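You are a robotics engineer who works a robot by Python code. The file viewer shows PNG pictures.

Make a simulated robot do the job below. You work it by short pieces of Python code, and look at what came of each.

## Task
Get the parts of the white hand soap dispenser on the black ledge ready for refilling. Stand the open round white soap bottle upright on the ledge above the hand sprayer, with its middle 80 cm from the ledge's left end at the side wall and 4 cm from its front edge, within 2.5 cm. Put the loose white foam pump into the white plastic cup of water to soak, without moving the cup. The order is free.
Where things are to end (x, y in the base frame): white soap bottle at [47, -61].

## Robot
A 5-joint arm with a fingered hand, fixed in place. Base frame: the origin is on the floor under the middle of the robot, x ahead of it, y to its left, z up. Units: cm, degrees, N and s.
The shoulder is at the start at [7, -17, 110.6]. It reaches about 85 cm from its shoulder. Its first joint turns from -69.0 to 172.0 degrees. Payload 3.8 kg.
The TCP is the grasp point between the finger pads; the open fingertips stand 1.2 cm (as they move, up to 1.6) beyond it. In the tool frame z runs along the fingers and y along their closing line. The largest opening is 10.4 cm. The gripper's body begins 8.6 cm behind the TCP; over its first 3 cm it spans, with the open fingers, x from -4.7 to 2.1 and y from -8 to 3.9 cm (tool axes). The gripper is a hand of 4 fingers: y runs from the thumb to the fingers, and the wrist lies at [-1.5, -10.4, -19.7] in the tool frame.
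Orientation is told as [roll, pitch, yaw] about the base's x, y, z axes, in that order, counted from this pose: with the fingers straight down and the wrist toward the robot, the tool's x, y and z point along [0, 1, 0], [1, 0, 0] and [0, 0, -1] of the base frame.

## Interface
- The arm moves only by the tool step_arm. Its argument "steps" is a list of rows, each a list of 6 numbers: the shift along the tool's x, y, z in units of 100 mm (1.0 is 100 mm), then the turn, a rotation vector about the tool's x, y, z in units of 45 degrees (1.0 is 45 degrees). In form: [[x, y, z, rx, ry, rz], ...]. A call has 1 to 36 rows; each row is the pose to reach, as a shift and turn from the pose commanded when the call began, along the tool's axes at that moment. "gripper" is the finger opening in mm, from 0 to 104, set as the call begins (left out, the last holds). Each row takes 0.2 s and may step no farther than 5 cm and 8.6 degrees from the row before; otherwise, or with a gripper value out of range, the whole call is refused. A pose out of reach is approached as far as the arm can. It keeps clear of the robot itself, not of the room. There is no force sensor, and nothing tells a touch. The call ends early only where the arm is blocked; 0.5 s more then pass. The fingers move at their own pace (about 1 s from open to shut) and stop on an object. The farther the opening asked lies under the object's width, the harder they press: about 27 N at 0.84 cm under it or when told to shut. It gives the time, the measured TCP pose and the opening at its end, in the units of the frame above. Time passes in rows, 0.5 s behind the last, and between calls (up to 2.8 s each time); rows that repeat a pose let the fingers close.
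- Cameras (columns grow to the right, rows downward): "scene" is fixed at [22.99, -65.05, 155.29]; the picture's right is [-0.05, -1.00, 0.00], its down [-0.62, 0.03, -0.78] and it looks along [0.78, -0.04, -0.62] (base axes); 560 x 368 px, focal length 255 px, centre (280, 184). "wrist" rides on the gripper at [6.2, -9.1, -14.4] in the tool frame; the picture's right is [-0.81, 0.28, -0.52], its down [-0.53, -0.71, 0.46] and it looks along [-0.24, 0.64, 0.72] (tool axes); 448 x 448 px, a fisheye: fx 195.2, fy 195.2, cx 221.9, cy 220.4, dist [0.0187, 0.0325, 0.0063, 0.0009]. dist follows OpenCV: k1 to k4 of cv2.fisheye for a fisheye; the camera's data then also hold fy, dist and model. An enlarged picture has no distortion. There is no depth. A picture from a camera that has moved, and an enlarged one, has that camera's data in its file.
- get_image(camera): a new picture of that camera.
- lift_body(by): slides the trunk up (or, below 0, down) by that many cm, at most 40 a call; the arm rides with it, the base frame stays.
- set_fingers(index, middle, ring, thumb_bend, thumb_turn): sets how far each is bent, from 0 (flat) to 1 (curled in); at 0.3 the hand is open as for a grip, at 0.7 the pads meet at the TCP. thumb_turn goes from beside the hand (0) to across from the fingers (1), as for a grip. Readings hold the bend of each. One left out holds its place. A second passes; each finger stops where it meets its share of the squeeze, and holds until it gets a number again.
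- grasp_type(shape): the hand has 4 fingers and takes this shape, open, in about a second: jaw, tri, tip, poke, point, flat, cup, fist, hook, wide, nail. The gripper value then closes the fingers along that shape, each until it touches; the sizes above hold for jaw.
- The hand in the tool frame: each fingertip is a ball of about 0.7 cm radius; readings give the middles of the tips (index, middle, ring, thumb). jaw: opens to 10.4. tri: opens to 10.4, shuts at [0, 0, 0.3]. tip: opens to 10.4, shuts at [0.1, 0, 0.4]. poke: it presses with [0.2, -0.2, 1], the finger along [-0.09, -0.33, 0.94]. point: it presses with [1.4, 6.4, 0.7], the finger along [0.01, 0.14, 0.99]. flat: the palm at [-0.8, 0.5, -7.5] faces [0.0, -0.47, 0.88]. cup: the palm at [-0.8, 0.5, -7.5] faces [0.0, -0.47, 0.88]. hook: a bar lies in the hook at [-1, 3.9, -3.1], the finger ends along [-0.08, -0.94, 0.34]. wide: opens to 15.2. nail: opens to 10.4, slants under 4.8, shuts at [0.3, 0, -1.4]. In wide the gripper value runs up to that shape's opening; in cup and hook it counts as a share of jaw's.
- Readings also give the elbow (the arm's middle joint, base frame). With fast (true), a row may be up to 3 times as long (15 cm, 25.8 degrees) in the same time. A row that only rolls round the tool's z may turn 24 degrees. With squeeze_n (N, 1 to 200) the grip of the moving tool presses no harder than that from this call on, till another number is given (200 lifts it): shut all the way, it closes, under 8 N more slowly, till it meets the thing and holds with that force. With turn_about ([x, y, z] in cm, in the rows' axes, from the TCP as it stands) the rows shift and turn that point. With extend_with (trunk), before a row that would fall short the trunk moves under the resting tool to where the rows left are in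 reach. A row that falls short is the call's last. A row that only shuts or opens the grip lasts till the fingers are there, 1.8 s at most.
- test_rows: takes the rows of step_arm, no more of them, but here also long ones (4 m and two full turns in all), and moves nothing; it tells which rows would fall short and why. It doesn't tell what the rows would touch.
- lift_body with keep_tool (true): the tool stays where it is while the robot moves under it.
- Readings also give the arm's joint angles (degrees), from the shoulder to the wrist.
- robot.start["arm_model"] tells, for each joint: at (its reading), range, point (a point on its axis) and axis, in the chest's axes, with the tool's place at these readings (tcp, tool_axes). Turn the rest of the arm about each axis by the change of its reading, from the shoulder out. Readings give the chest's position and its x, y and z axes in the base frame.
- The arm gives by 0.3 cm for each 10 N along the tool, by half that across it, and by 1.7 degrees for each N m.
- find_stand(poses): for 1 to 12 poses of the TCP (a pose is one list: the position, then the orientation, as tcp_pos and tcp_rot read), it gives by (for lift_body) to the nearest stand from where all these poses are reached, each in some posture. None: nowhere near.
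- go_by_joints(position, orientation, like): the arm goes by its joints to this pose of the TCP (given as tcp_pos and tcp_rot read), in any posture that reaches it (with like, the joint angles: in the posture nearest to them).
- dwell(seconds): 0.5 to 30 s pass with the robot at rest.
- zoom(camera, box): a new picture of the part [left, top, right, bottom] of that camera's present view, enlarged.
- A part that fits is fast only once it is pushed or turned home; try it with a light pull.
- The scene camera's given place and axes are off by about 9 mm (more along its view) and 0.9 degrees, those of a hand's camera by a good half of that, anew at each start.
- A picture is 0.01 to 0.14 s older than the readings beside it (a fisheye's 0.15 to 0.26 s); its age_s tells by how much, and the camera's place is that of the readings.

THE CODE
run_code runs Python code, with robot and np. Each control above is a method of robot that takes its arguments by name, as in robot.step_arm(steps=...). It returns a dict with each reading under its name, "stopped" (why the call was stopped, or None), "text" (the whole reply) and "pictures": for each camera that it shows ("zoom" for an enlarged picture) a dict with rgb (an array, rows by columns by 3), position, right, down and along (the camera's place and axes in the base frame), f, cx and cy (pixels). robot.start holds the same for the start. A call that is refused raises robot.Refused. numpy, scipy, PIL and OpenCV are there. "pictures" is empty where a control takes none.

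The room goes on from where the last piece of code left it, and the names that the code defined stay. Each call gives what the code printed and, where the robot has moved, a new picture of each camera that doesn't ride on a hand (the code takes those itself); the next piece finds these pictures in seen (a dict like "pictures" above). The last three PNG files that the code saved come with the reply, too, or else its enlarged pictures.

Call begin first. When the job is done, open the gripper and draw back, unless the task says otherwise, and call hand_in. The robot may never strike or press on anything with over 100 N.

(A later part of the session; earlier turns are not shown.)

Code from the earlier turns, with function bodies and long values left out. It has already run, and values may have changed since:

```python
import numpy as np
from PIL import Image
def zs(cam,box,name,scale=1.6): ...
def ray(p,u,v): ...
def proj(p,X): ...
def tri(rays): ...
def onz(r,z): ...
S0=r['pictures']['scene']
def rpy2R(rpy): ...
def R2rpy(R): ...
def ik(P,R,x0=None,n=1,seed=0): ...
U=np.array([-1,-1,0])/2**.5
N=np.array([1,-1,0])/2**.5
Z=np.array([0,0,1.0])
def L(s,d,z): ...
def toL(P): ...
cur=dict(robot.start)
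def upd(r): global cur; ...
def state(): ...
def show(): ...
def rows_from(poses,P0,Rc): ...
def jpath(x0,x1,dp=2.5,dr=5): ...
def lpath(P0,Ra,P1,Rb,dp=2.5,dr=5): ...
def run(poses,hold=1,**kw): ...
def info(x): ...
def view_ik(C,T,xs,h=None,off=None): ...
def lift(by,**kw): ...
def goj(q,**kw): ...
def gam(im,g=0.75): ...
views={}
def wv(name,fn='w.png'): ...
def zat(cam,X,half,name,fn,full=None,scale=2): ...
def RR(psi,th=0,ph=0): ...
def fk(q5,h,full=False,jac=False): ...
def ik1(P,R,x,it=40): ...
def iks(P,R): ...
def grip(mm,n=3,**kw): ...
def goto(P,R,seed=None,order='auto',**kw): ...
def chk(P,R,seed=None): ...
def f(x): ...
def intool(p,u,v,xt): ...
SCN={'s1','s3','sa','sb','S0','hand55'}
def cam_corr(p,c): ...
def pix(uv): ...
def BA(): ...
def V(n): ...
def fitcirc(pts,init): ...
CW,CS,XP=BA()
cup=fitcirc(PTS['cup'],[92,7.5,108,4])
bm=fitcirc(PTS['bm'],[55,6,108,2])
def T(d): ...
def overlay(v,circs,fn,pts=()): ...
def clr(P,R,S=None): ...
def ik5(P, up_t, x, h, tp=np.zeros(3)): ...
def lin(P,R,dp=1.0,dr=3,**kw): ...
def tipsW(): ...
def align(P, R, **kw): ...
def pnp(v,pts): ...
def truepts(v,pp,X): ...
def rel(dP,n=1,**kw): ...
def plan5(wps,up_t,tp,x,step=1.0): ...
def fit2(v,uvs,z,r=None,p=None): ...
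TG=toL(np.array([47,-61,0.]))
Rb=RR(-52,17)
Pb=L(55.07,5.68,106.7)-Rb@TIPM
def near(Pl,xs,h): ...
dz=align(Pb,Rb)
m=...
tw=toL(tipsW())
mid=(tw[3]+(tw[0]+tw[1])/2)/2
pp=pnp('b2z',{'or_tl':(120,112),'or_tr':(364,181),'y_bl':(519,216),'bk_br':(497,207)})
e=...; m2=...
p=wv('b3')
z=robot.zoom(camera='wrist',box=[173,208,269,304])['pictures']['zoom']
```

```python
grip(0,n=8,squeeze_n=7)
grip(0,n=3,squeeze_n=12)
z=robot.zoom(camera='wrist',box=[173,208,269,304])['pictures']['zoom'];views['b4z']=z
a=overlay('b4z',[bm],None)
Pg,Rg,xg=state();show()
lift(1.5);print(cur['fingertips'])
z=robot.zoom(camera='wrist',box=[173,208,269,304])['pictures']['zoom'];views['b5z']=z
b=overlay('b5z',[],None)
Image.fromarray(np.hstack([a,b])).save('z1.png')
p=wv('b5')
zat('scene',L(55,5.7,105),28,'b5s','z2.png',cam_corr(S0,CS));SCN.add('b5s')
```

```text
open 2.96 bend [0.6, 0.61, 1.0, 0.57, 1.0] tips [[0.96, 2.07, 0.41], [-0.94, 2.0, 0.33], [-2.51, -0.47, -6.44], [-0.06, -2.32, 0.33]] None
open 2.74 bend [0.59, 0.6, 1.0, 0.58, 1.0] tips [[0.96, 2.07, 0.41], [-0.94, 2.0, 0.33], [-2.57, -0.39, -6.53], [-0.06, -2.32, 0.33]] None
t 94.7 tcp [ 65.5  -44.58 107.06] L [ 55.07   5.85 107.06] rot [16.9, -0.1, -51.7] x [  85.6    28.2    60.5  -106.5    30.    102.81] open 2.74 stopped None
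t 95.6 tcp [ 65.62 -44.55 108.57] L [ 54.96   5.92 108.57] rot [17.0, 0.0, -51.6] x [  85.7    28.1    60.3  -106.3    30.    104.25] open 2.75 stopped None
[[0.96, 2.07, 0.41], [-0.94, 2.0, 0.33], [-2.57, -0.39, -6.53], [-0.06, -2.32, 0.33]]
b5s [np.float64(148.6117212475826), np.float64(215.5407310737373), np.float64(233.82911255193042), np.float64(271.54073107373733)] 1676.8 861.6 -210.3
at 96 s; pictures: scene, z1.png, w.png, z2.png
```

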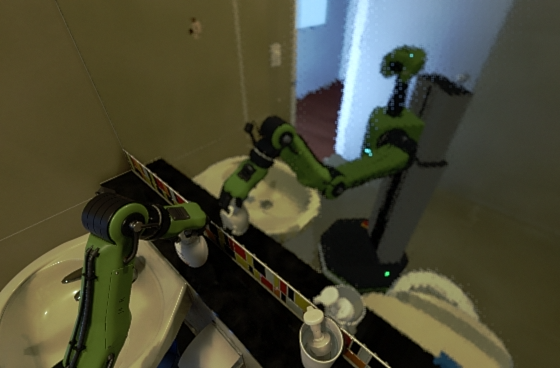

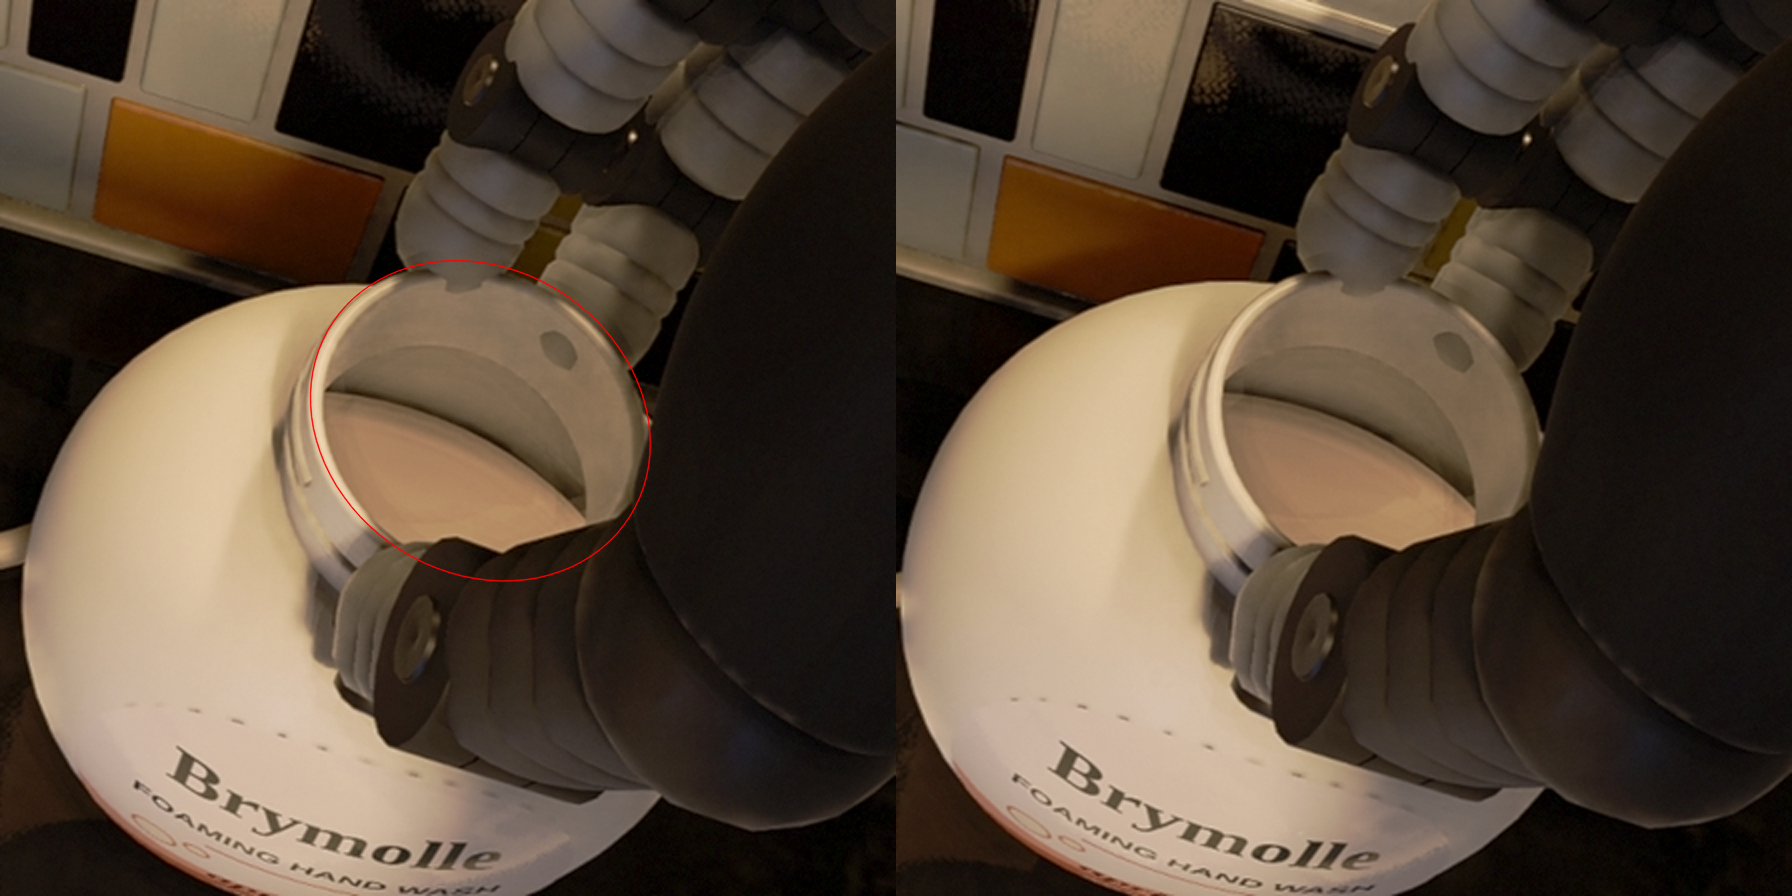

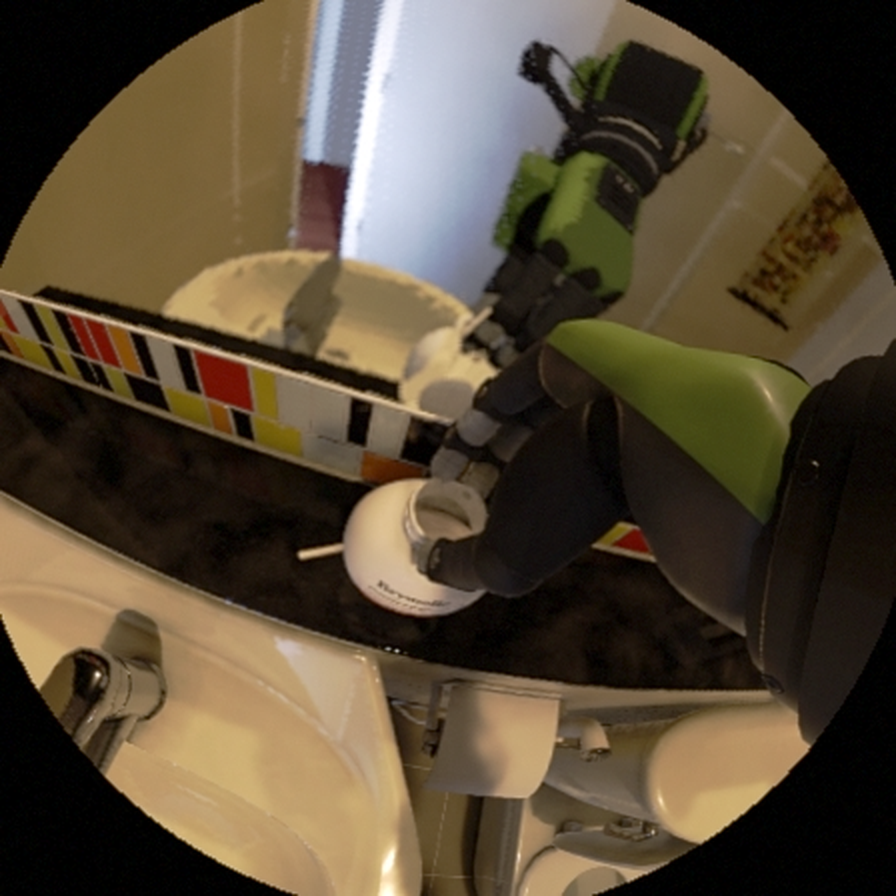

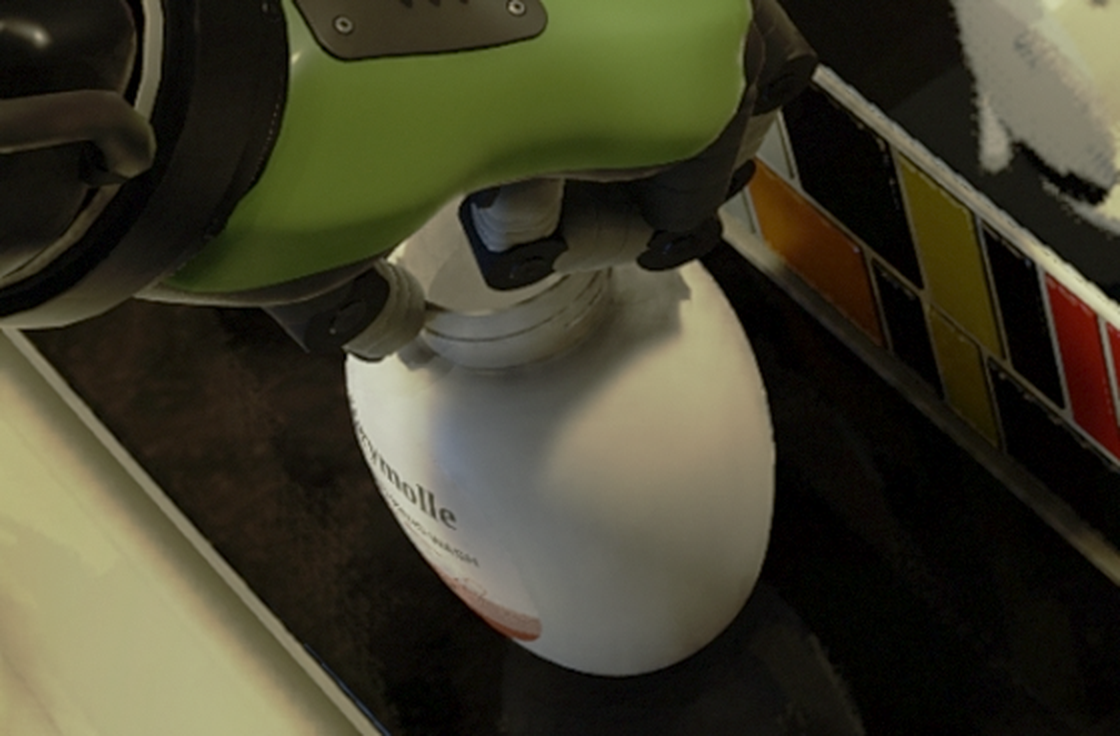

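```python
def seg(s1,d1,psi1,step=0.8):
    P,R,x=state();a=toL(P);psi0=cur['tcp_rot'][2]
    n=int(np.ceil(np.hypot(s1-a[0],d1-a[1])/step))+1;out=[];xx=x.copy()
    for k in range(1,n+1):
        t=k/n;t=(1-np.cos(np.pi*t))/2*0.5+t*0.5
        Rk=RR(psi0+(psi1-psi0)*t,17)
        Pk=L(a[0]+(s1-a[0])*t,a[1]+(d1-a[1])*t,a[2])
        xx,e=ik1(Pk,Rk,xx);assert e<0.05,(xx,e)
        out.append((Pk+(x[5]-xx[5])*Z,Rk))
    print('end z',out[-1][0][2],'min z',min(o[0][2] for o in out),xx,max(clr(*o)[0] for o in out))
    return out
lift(1.0)
for s1,d1,ps_ in [(63,5.5,-51),(71,5.1,-49.5),(79.85,4.8,-48)]:
    o=seg(s1,d1,ps_)
    assert min(q[0][2] for q in o)>108.3
    r=run(o)
    assert not r['stopped'] and 2.5<cur['opening']<3.2
    dz=109.5-cur['tcp_pos'][2]
    if dz<-0.5: lift(dz)
print(cur['fingertips'])
p=wv('b6')
z=robot.zoom(camera='wrist',box=[173,208,269,304])['pictures']['zoom'];views['b6z']=z
overlay('b6z',[],'z1.png')
zat('scene',L(83,6,103),48,'b6s','z2.png',cam_corr(S0,CS));SCN.add('b6s')
```

```text
t 96.5 tcp [ 65.52 -44.56 109.53] L [ 55.04   5.85 109.53] rot [17.1, -0.1, -51.5] x [  86.1    28.1    60.1  -106.5    29.9   105.11] open 2.75 stopped None
end z 115.88418556042626 min z 110.02587036764969 [  96.27   34.11   55.28 -110.42   21.49   98.76] 11.8
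t 99.3 tcp [ 59.59 -49.94 116.03] L [ 63.04   5.47 116.03] rot [17.2, 0.2, -51.1] x [  96.4    34.1    55.5  -110.8    21.7   105.11] open 2.74 stopped None
t 100.5 tcp [ 59.58 -49.91 109.53] L [ 63.02   5.44 109.53] rot [17.1, 0.1, -51.2] x [  95.9   34.1   56.  -111.    21.8   98.9] open 2.7 stopped None
end z 112.91894586490997 min z 109.90094425084482 [ 104.37   40.28   50.19 -111.96   12.54   95.51] 11.3
t 103.1 tcp [ 53.75 -55.18 112.85] L [ 70.87   5.04 112.85] rot [17.1, 0.3, -49.5] x [ 104.3   40.3   50.3 -112.3   12.7   98.9] open 2.62 stopped None
t 104.1 tcp [ 53.74 -55.17 109.54] L [ 70.87   5.03 109.54] rot [17.1, 0.2, -49.7] x [ 104.3    40.3    50.6  -112.4    12.7    95.64] open 2.71 stopped None
end z 110.16578957734919 min z 109.72034140067018 [ 110.92   47.62   44.64 -111.45    2.81   95.01] 11.0
t 107.3 tcp [ 47.1  -61.59 109.97] L [ 80.11   4.87 109.97] rot [17.0, 0.0, -48.0] x [ 111.     47.8    44.9  -111.7     2.7    95.64] open 2.71 stopped None
[[0.96, 2.07, 0.41], [-1.01, 1.84, 0.45], [-2.57, -0.39, -6.53], [0.0, -2.38, 0.36]]
b6s [np.float64(202.55787357908997), np.float64(279.02499012262774), np.float64(348.6448301008291), 368] 978.7 295.3 -337.8
at 107 s; pictures: scene, w.png, z1.png, z2.png
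```

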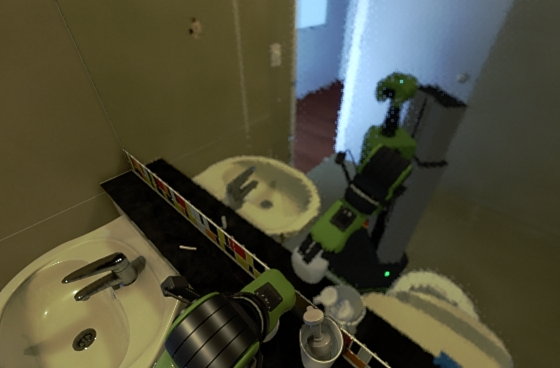

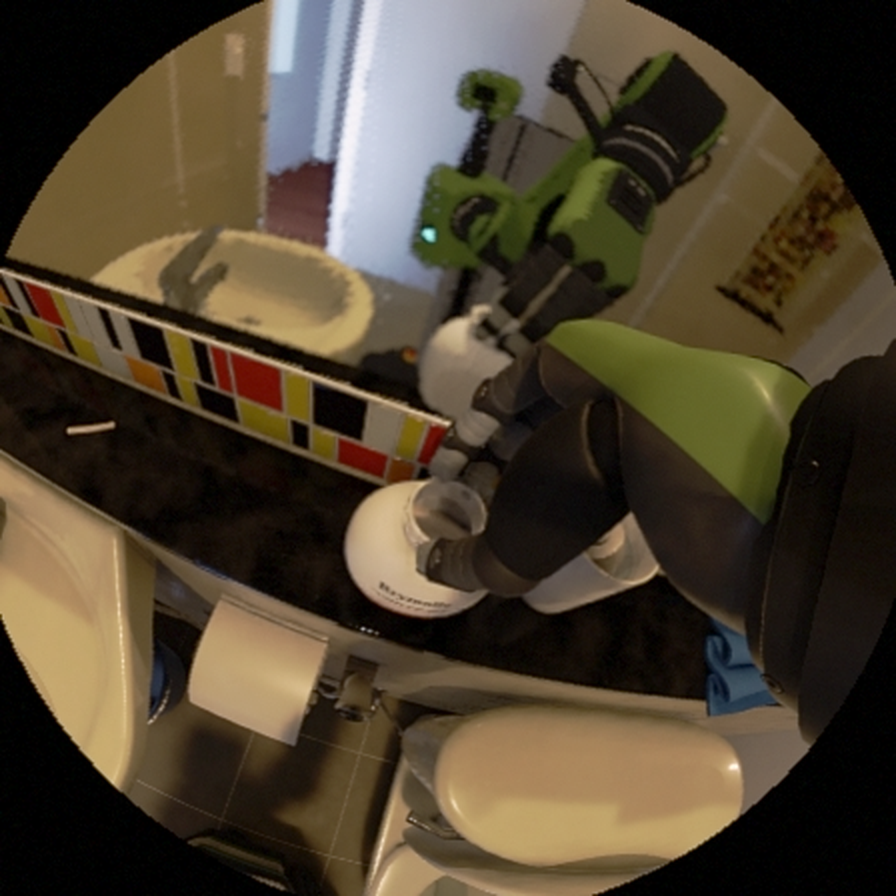

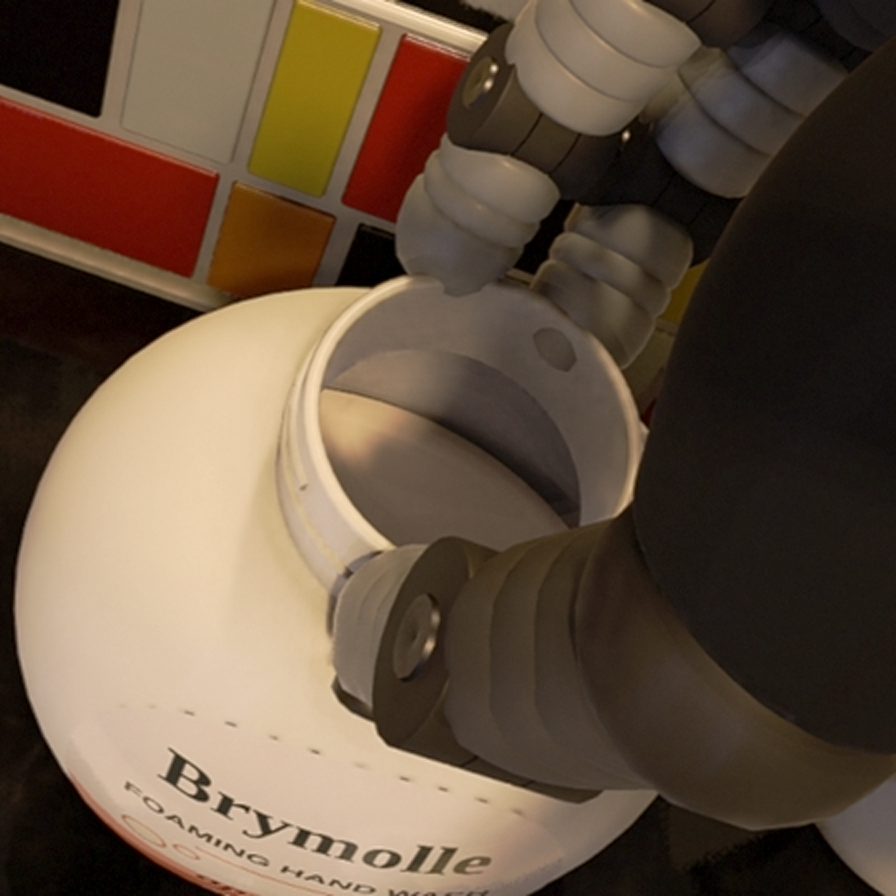

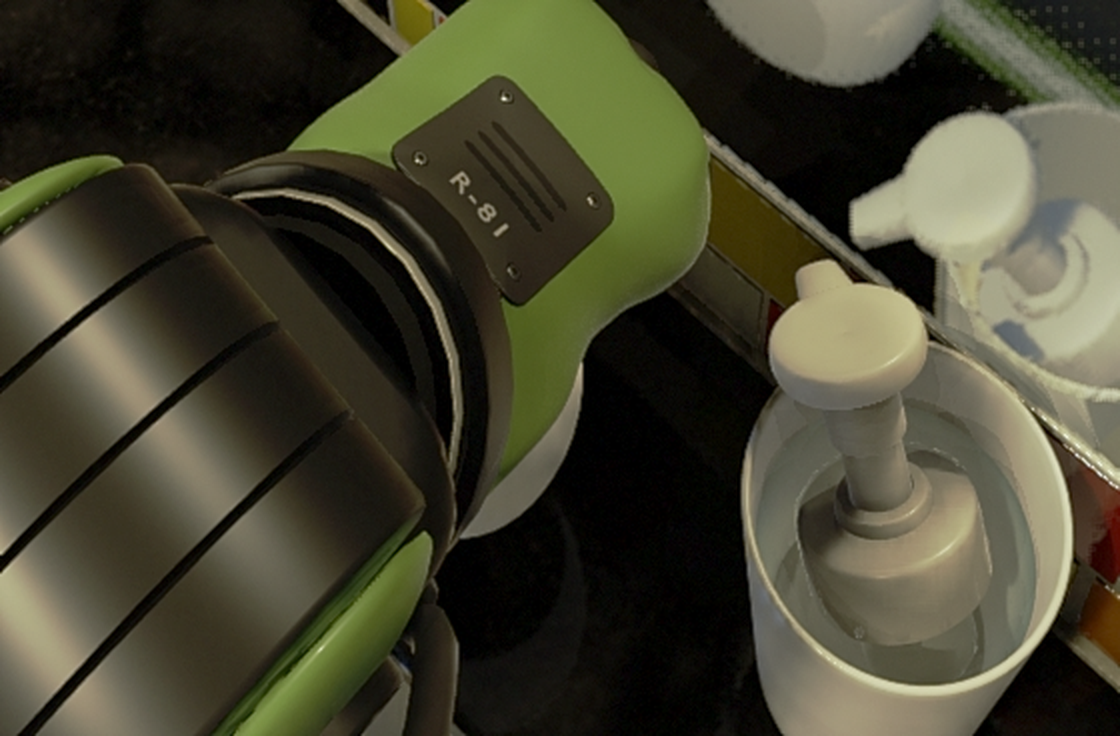

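```python
lift(-1.9)
lift(107.0-cur['tcp_pos'][2]);print(cur['fingertips'])
z=robot.zoom(camera='wrist',box=[173,208,269,304])['pictures']['zoom'];views['b7z']=z
a=overlay('b6z',[],None);b=overlay('b7z',[],None)
Image.fromarray(np.hstack([a,b])).save('z1.png')
zat('scene',L(80,4.6,99),25,'b7s','z2.png',cam_corr(S0,CS));SCN.add('b7s')
```

```text
t 108.2 tcp [ 47.13 -61.42 108.22] L [ 79.97   4.77 108.22] rot [17.0, 0.0, -47.6] x [ 111.3    47.7    44.4  -111.5     2.2    93.66] open 2.71 stopped None
t 109.1 tcp [ 47.11 -61.44 107.08] L [ 79.99   4.77 107.08] rot [17.0, -0.2, -47.6] x [ 111.3   47.7   44.5 -111.4    2.3   92.6] open 2.77 stopped None
[[0.96, 2.07, 0.41], [-1.01, 1.84, 0.45], [-2.57, -0.39, -6.53], [0.0, -2.38, 0.36]]
b7s [np.float64(222.64283272340992), np.float64(305.16807962598455), np.float64(298.72978924514905), np.float64(355.16807962598455)] 1878.0 419.8 -890.6
at 109 s; pictures: scene, z1.png, z2.png
```

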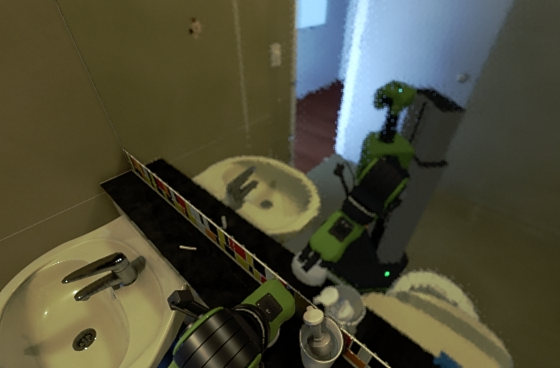

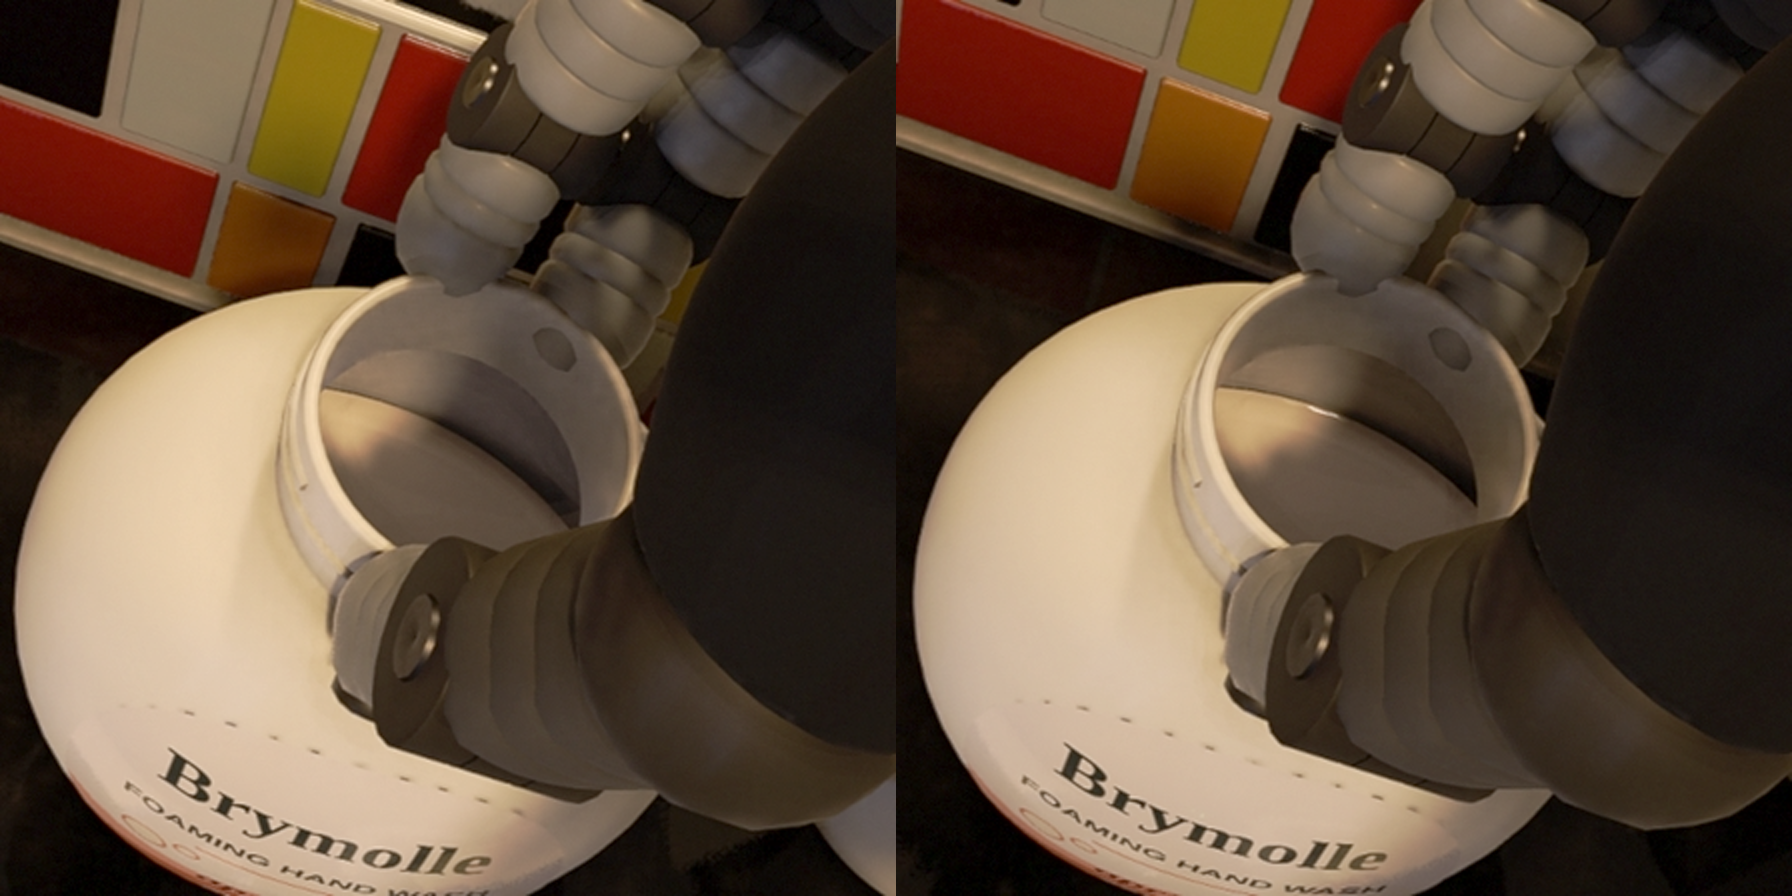

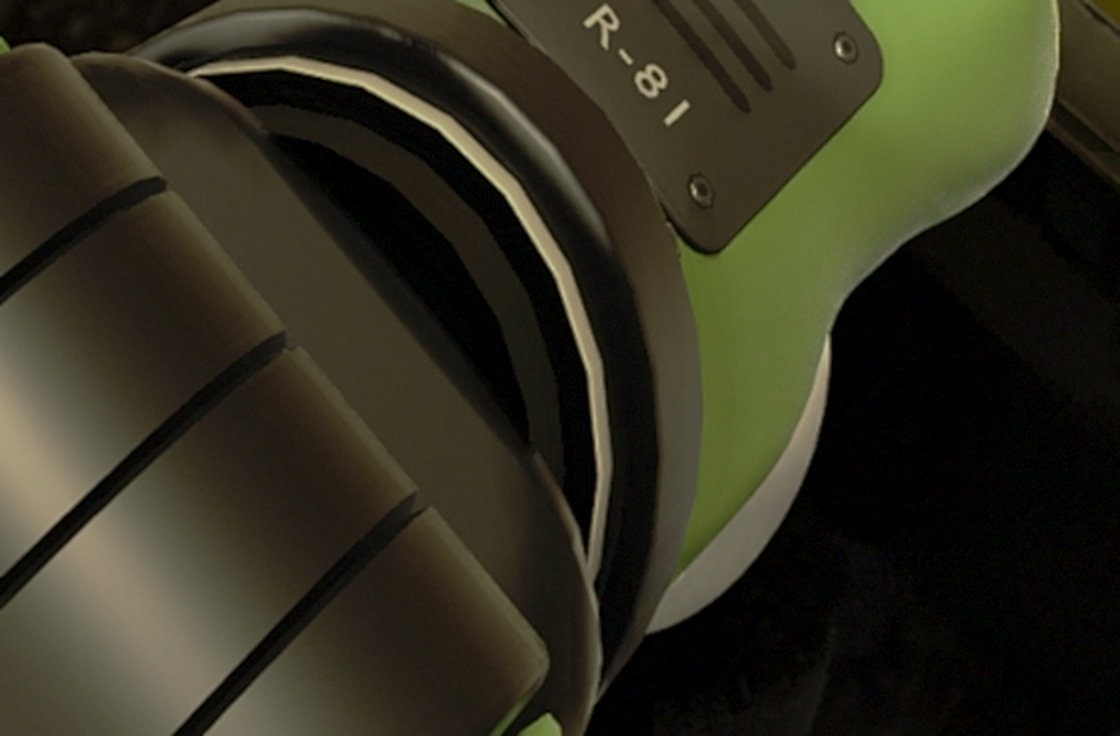

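```python
grip(38,n=4);grip(52,n=4)
z=robot.zoom(camera='wrist',box=[173,208,269,304])['pictures']['zoom'];views['b8z']=z
overlay('b8z',[],'z1.png')
lift(3);lift(9)
p=wv('b9')
zat('wrist',L(83,6,103),62,'b9z','z2.png',p)
```

```text
open 3.78 bend [0.55, 0.56, 0.95, 0.55, 1.0] tips [[0.86, 2.76, 0.37], [-0.73, 2.61, 0.43], [-2.54, -0.73, -5.59], [0.09, -2.67, 0.27]] None
open 5.05 bend [0.5, 0.5, 0.95, 0.51, 1.0] tips [[0.84, 3.17, 0.46], [-0.77, 3.19, 0.39], [-2.54, -0.73, -5.59], [-0.03, -3.37, 0.36]] None
t 113.0 tcp [ 47.12 -61.44 109.82] L [ 79.99   4.78 109.82] rot [17.2, -0.3, -47.5] x [ 111.6    47.7    44.4  -111.4     2.3    95.16] open 5.05 stopped None
t 114.6 tcp [ 47.16 -61.54 118.74] L [ 80.03   4.88 118.74] rot [17.2, -0.4, -47.6] x [ 111.7    47.7    44.3  -111.3     2.2   104.03] open 5.05 stopped None
b9z [np.float64(155.06176505683504), np.float64(237.69224410510918), np.float64(279.06176505683504), np.float64(361.6922441051092)] 554.1 242.1 -50.4
at 115 s; pictures: scene, z1.png, w.png, z2.png
```

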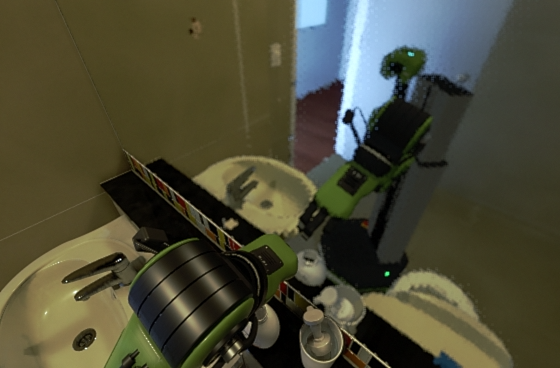

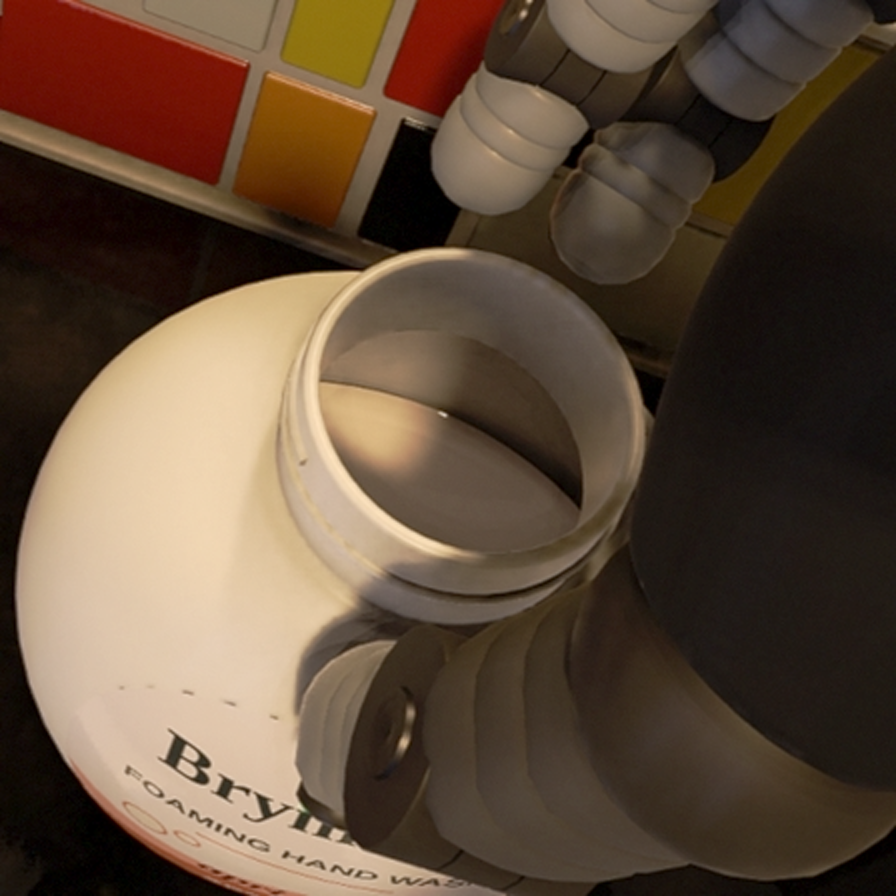

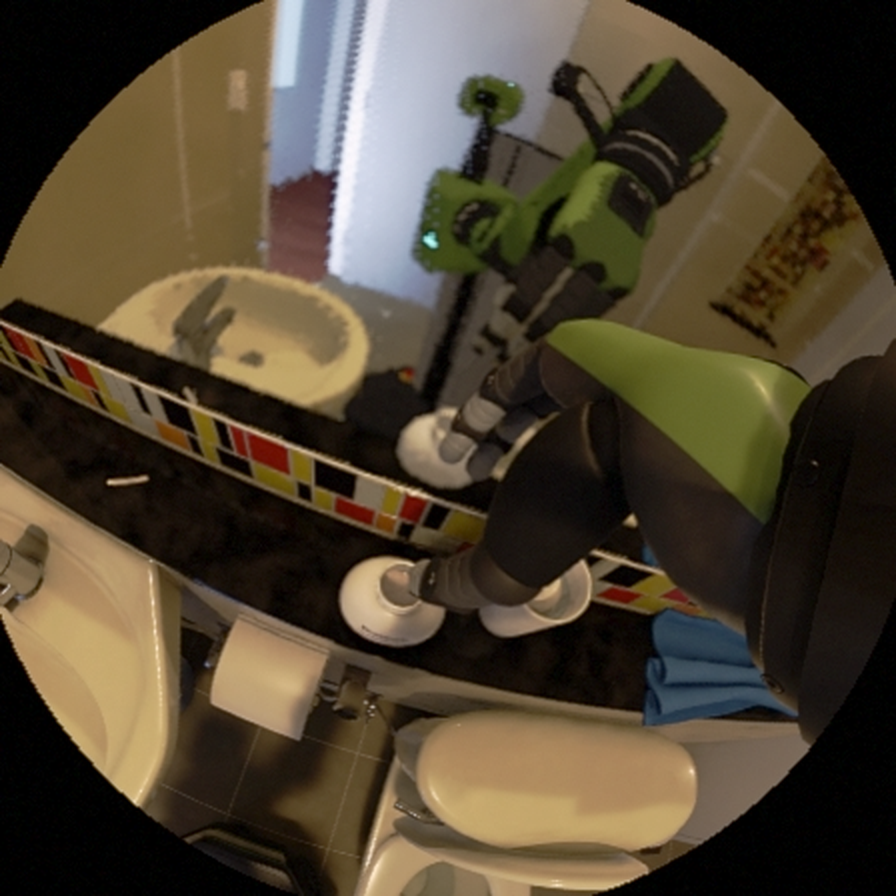

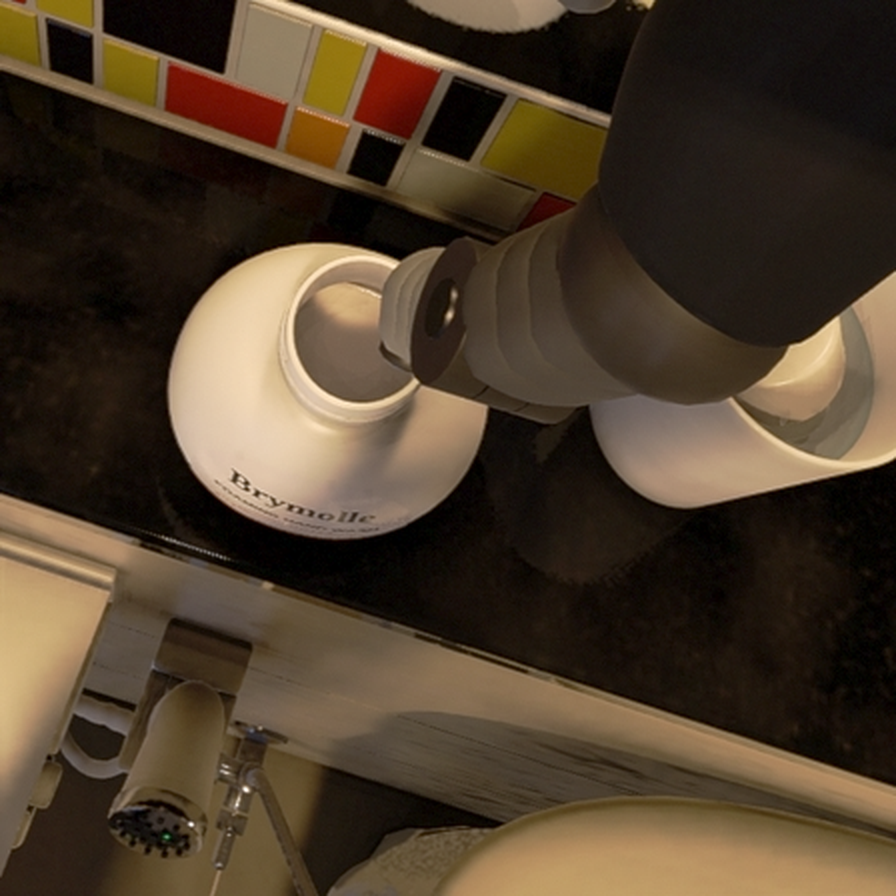

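```python
m,e=fit2('b9z',[(285,330),(300,283),(345,256),(390,258),(300,372),(335,402),(375,408),(415,388)],107.37);print('bottle (wrist)',m,e,L(m[0],m[1],0))
lift(5)
x=state()[2]
xr=np.array([124,20,20,-108,-15,x[5]])
xm=near((72,0,126),(x+xr)/2,x[5])
path=jpath(x,xm)+jpath(xm,xr);cl=np.array([clr(*q) for q in path]);print(cl.T,toL(path[-1][0]))
assert cl[:,0].max()<11 and cl[:,1].min()>118
run(path)
upd(robot.grasp_type(shape='jaw'));grip(104,squeeze_n=200)
upd(robot.dwell(seconds=3))
zat('scene',L(84,6.5,104),42,'f1','z1.png',cam_corr(S0,CS));SCN.add('f1')
overlay('f1',[cup,[TG[0],TG[1],107.37,1.79]],'z1.png')
p=wv('f2')
zat('wrist',L(51,6,98),40,'f2z','z2.png',p)
overlay('f2z',[],'z2.png',[XP['tube']]);
```

```text
bottle (wrist) [79.82  4.85  1.78] 0.04 [ 47.29 -61.37   0.  ]
t 115.7 tcp [ 47.24 -61.58 123.88] L [ 80.     4.96 123.88] rot [17.1, -0.3, -47.6] x [ 111.6    47.7    44.4  -111.4     2.2   109.02] open 5.05 stopped None
[[ 10.3   9.9   9.3   8.5   7.6   7.    6.7   6.4   5.9   5.3   4.7   3.9   3.    2. ]
 [122.9 123.1 123.4 123.7 124.1 124.5 125.2 125.9 126.5 127.  127.5 127.9 128.2 128.5]] [ 53.49  -4.1  129.74]
t 117.9 tcp [ 52.32 -48.97 127.42] L [ 67.49  -0.36 127.42] rot [14.0, 5.3, -19.6] x [ 124.7    34.8    22.4  -113.     -9.9   109.48] open 5.05 stopped None
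open 9.82 bend [0.3, 0.3, 0.3, 0.34, 0.97] tips [[0.63, 5.86, 0.29], [-1.1, 5.85, 0.36], [-2.63, 5.88, -0.03], [0.09, -6.0, 0.08]] None
f1 [np.float64(217.22324151292997), np.float64(284.4817591549908), np.float64(345.0493284694517), 368] 1116.3 275.6 -437.0
f2z [np.float64(121.82565488231154), np.float64(193.96249660772577), np.float64(201.82565488231154), np.float64(273.96249660772577)] 955.3 545.5 148.2
at 123 s; pictures: scene, z1.png, w.png, z2.png
```

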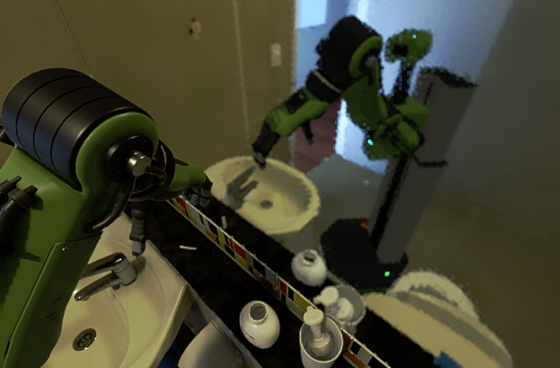

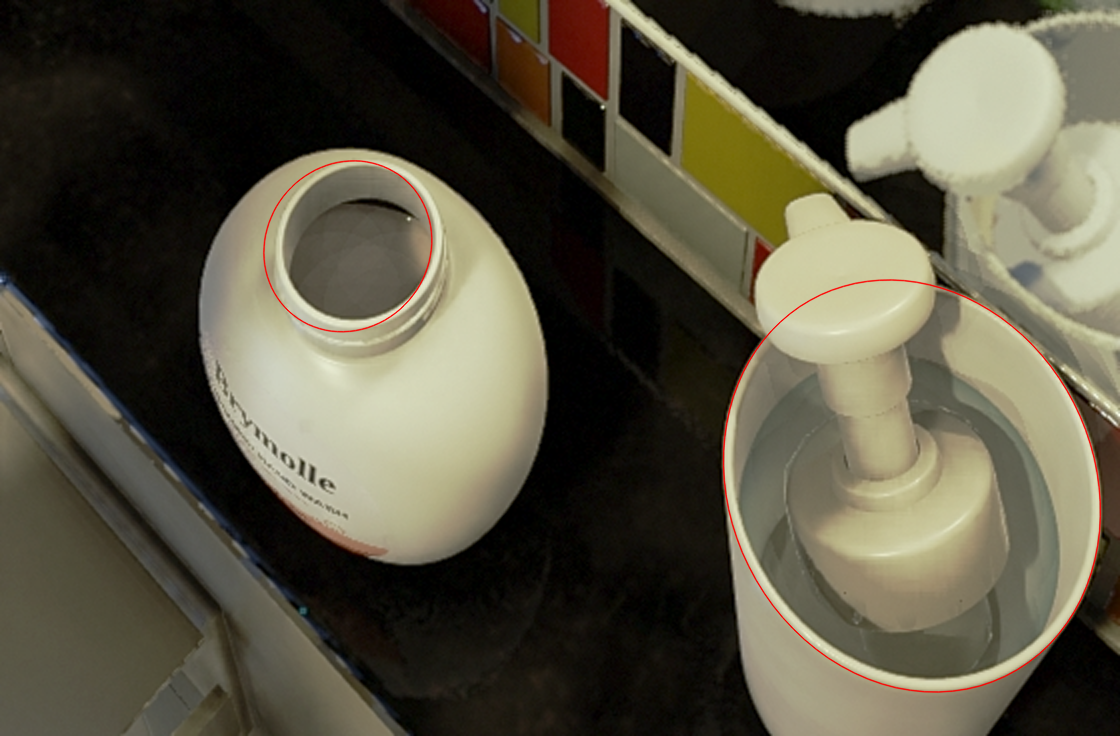

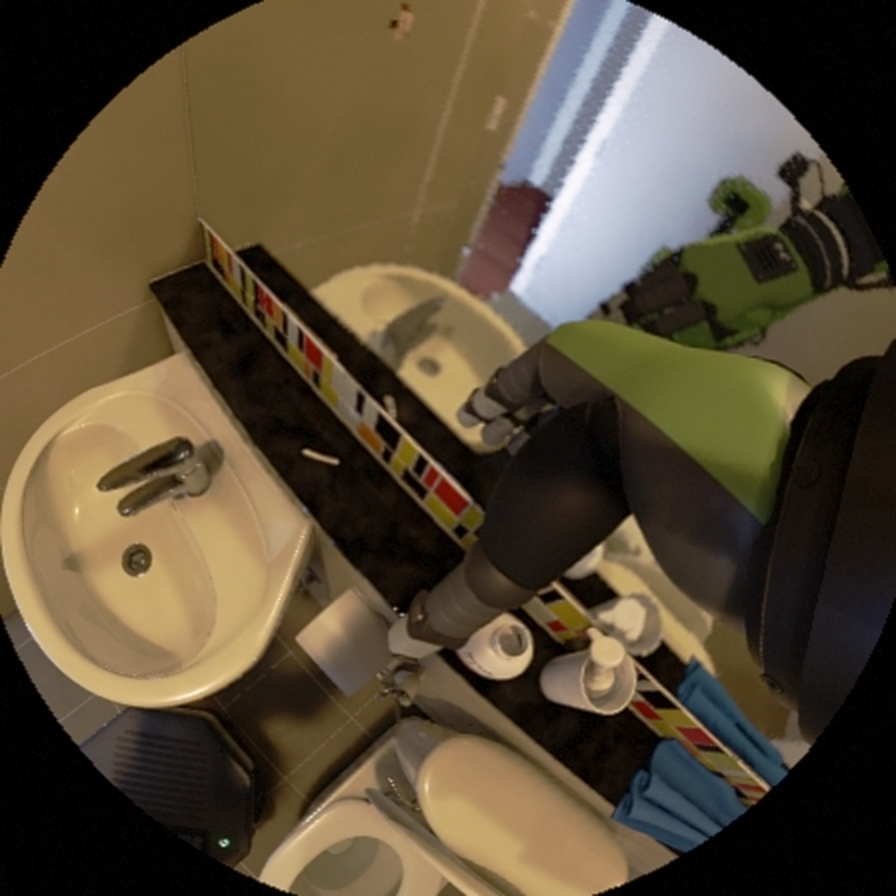

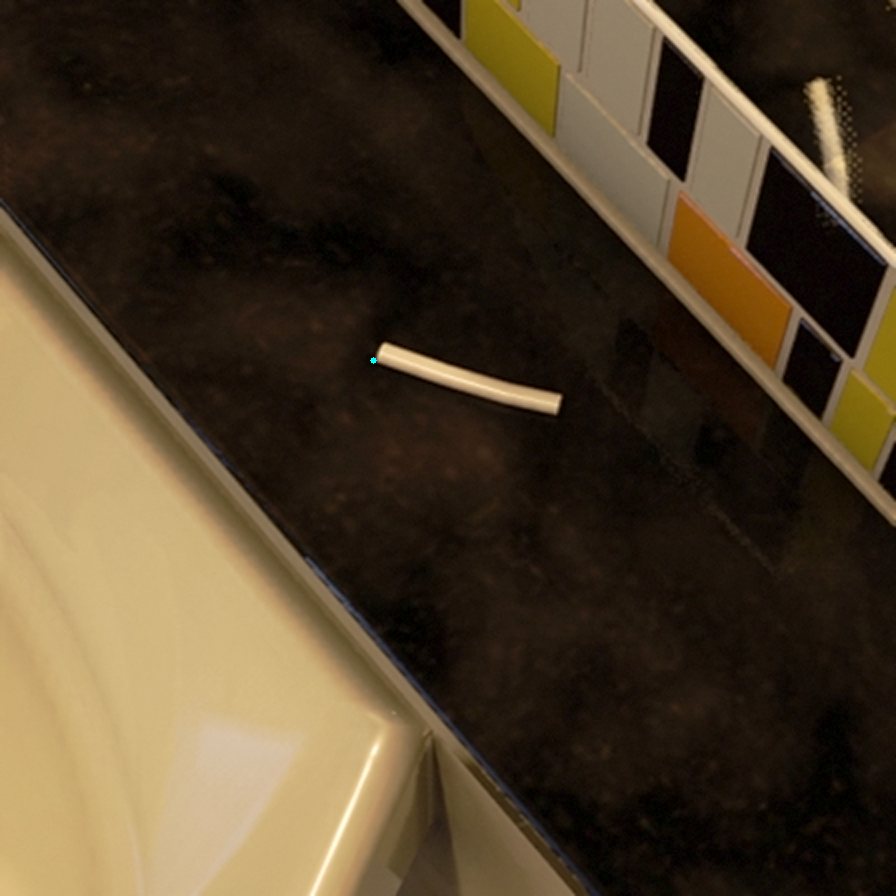

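Request:
hand_in()

```text
Handed in.
```

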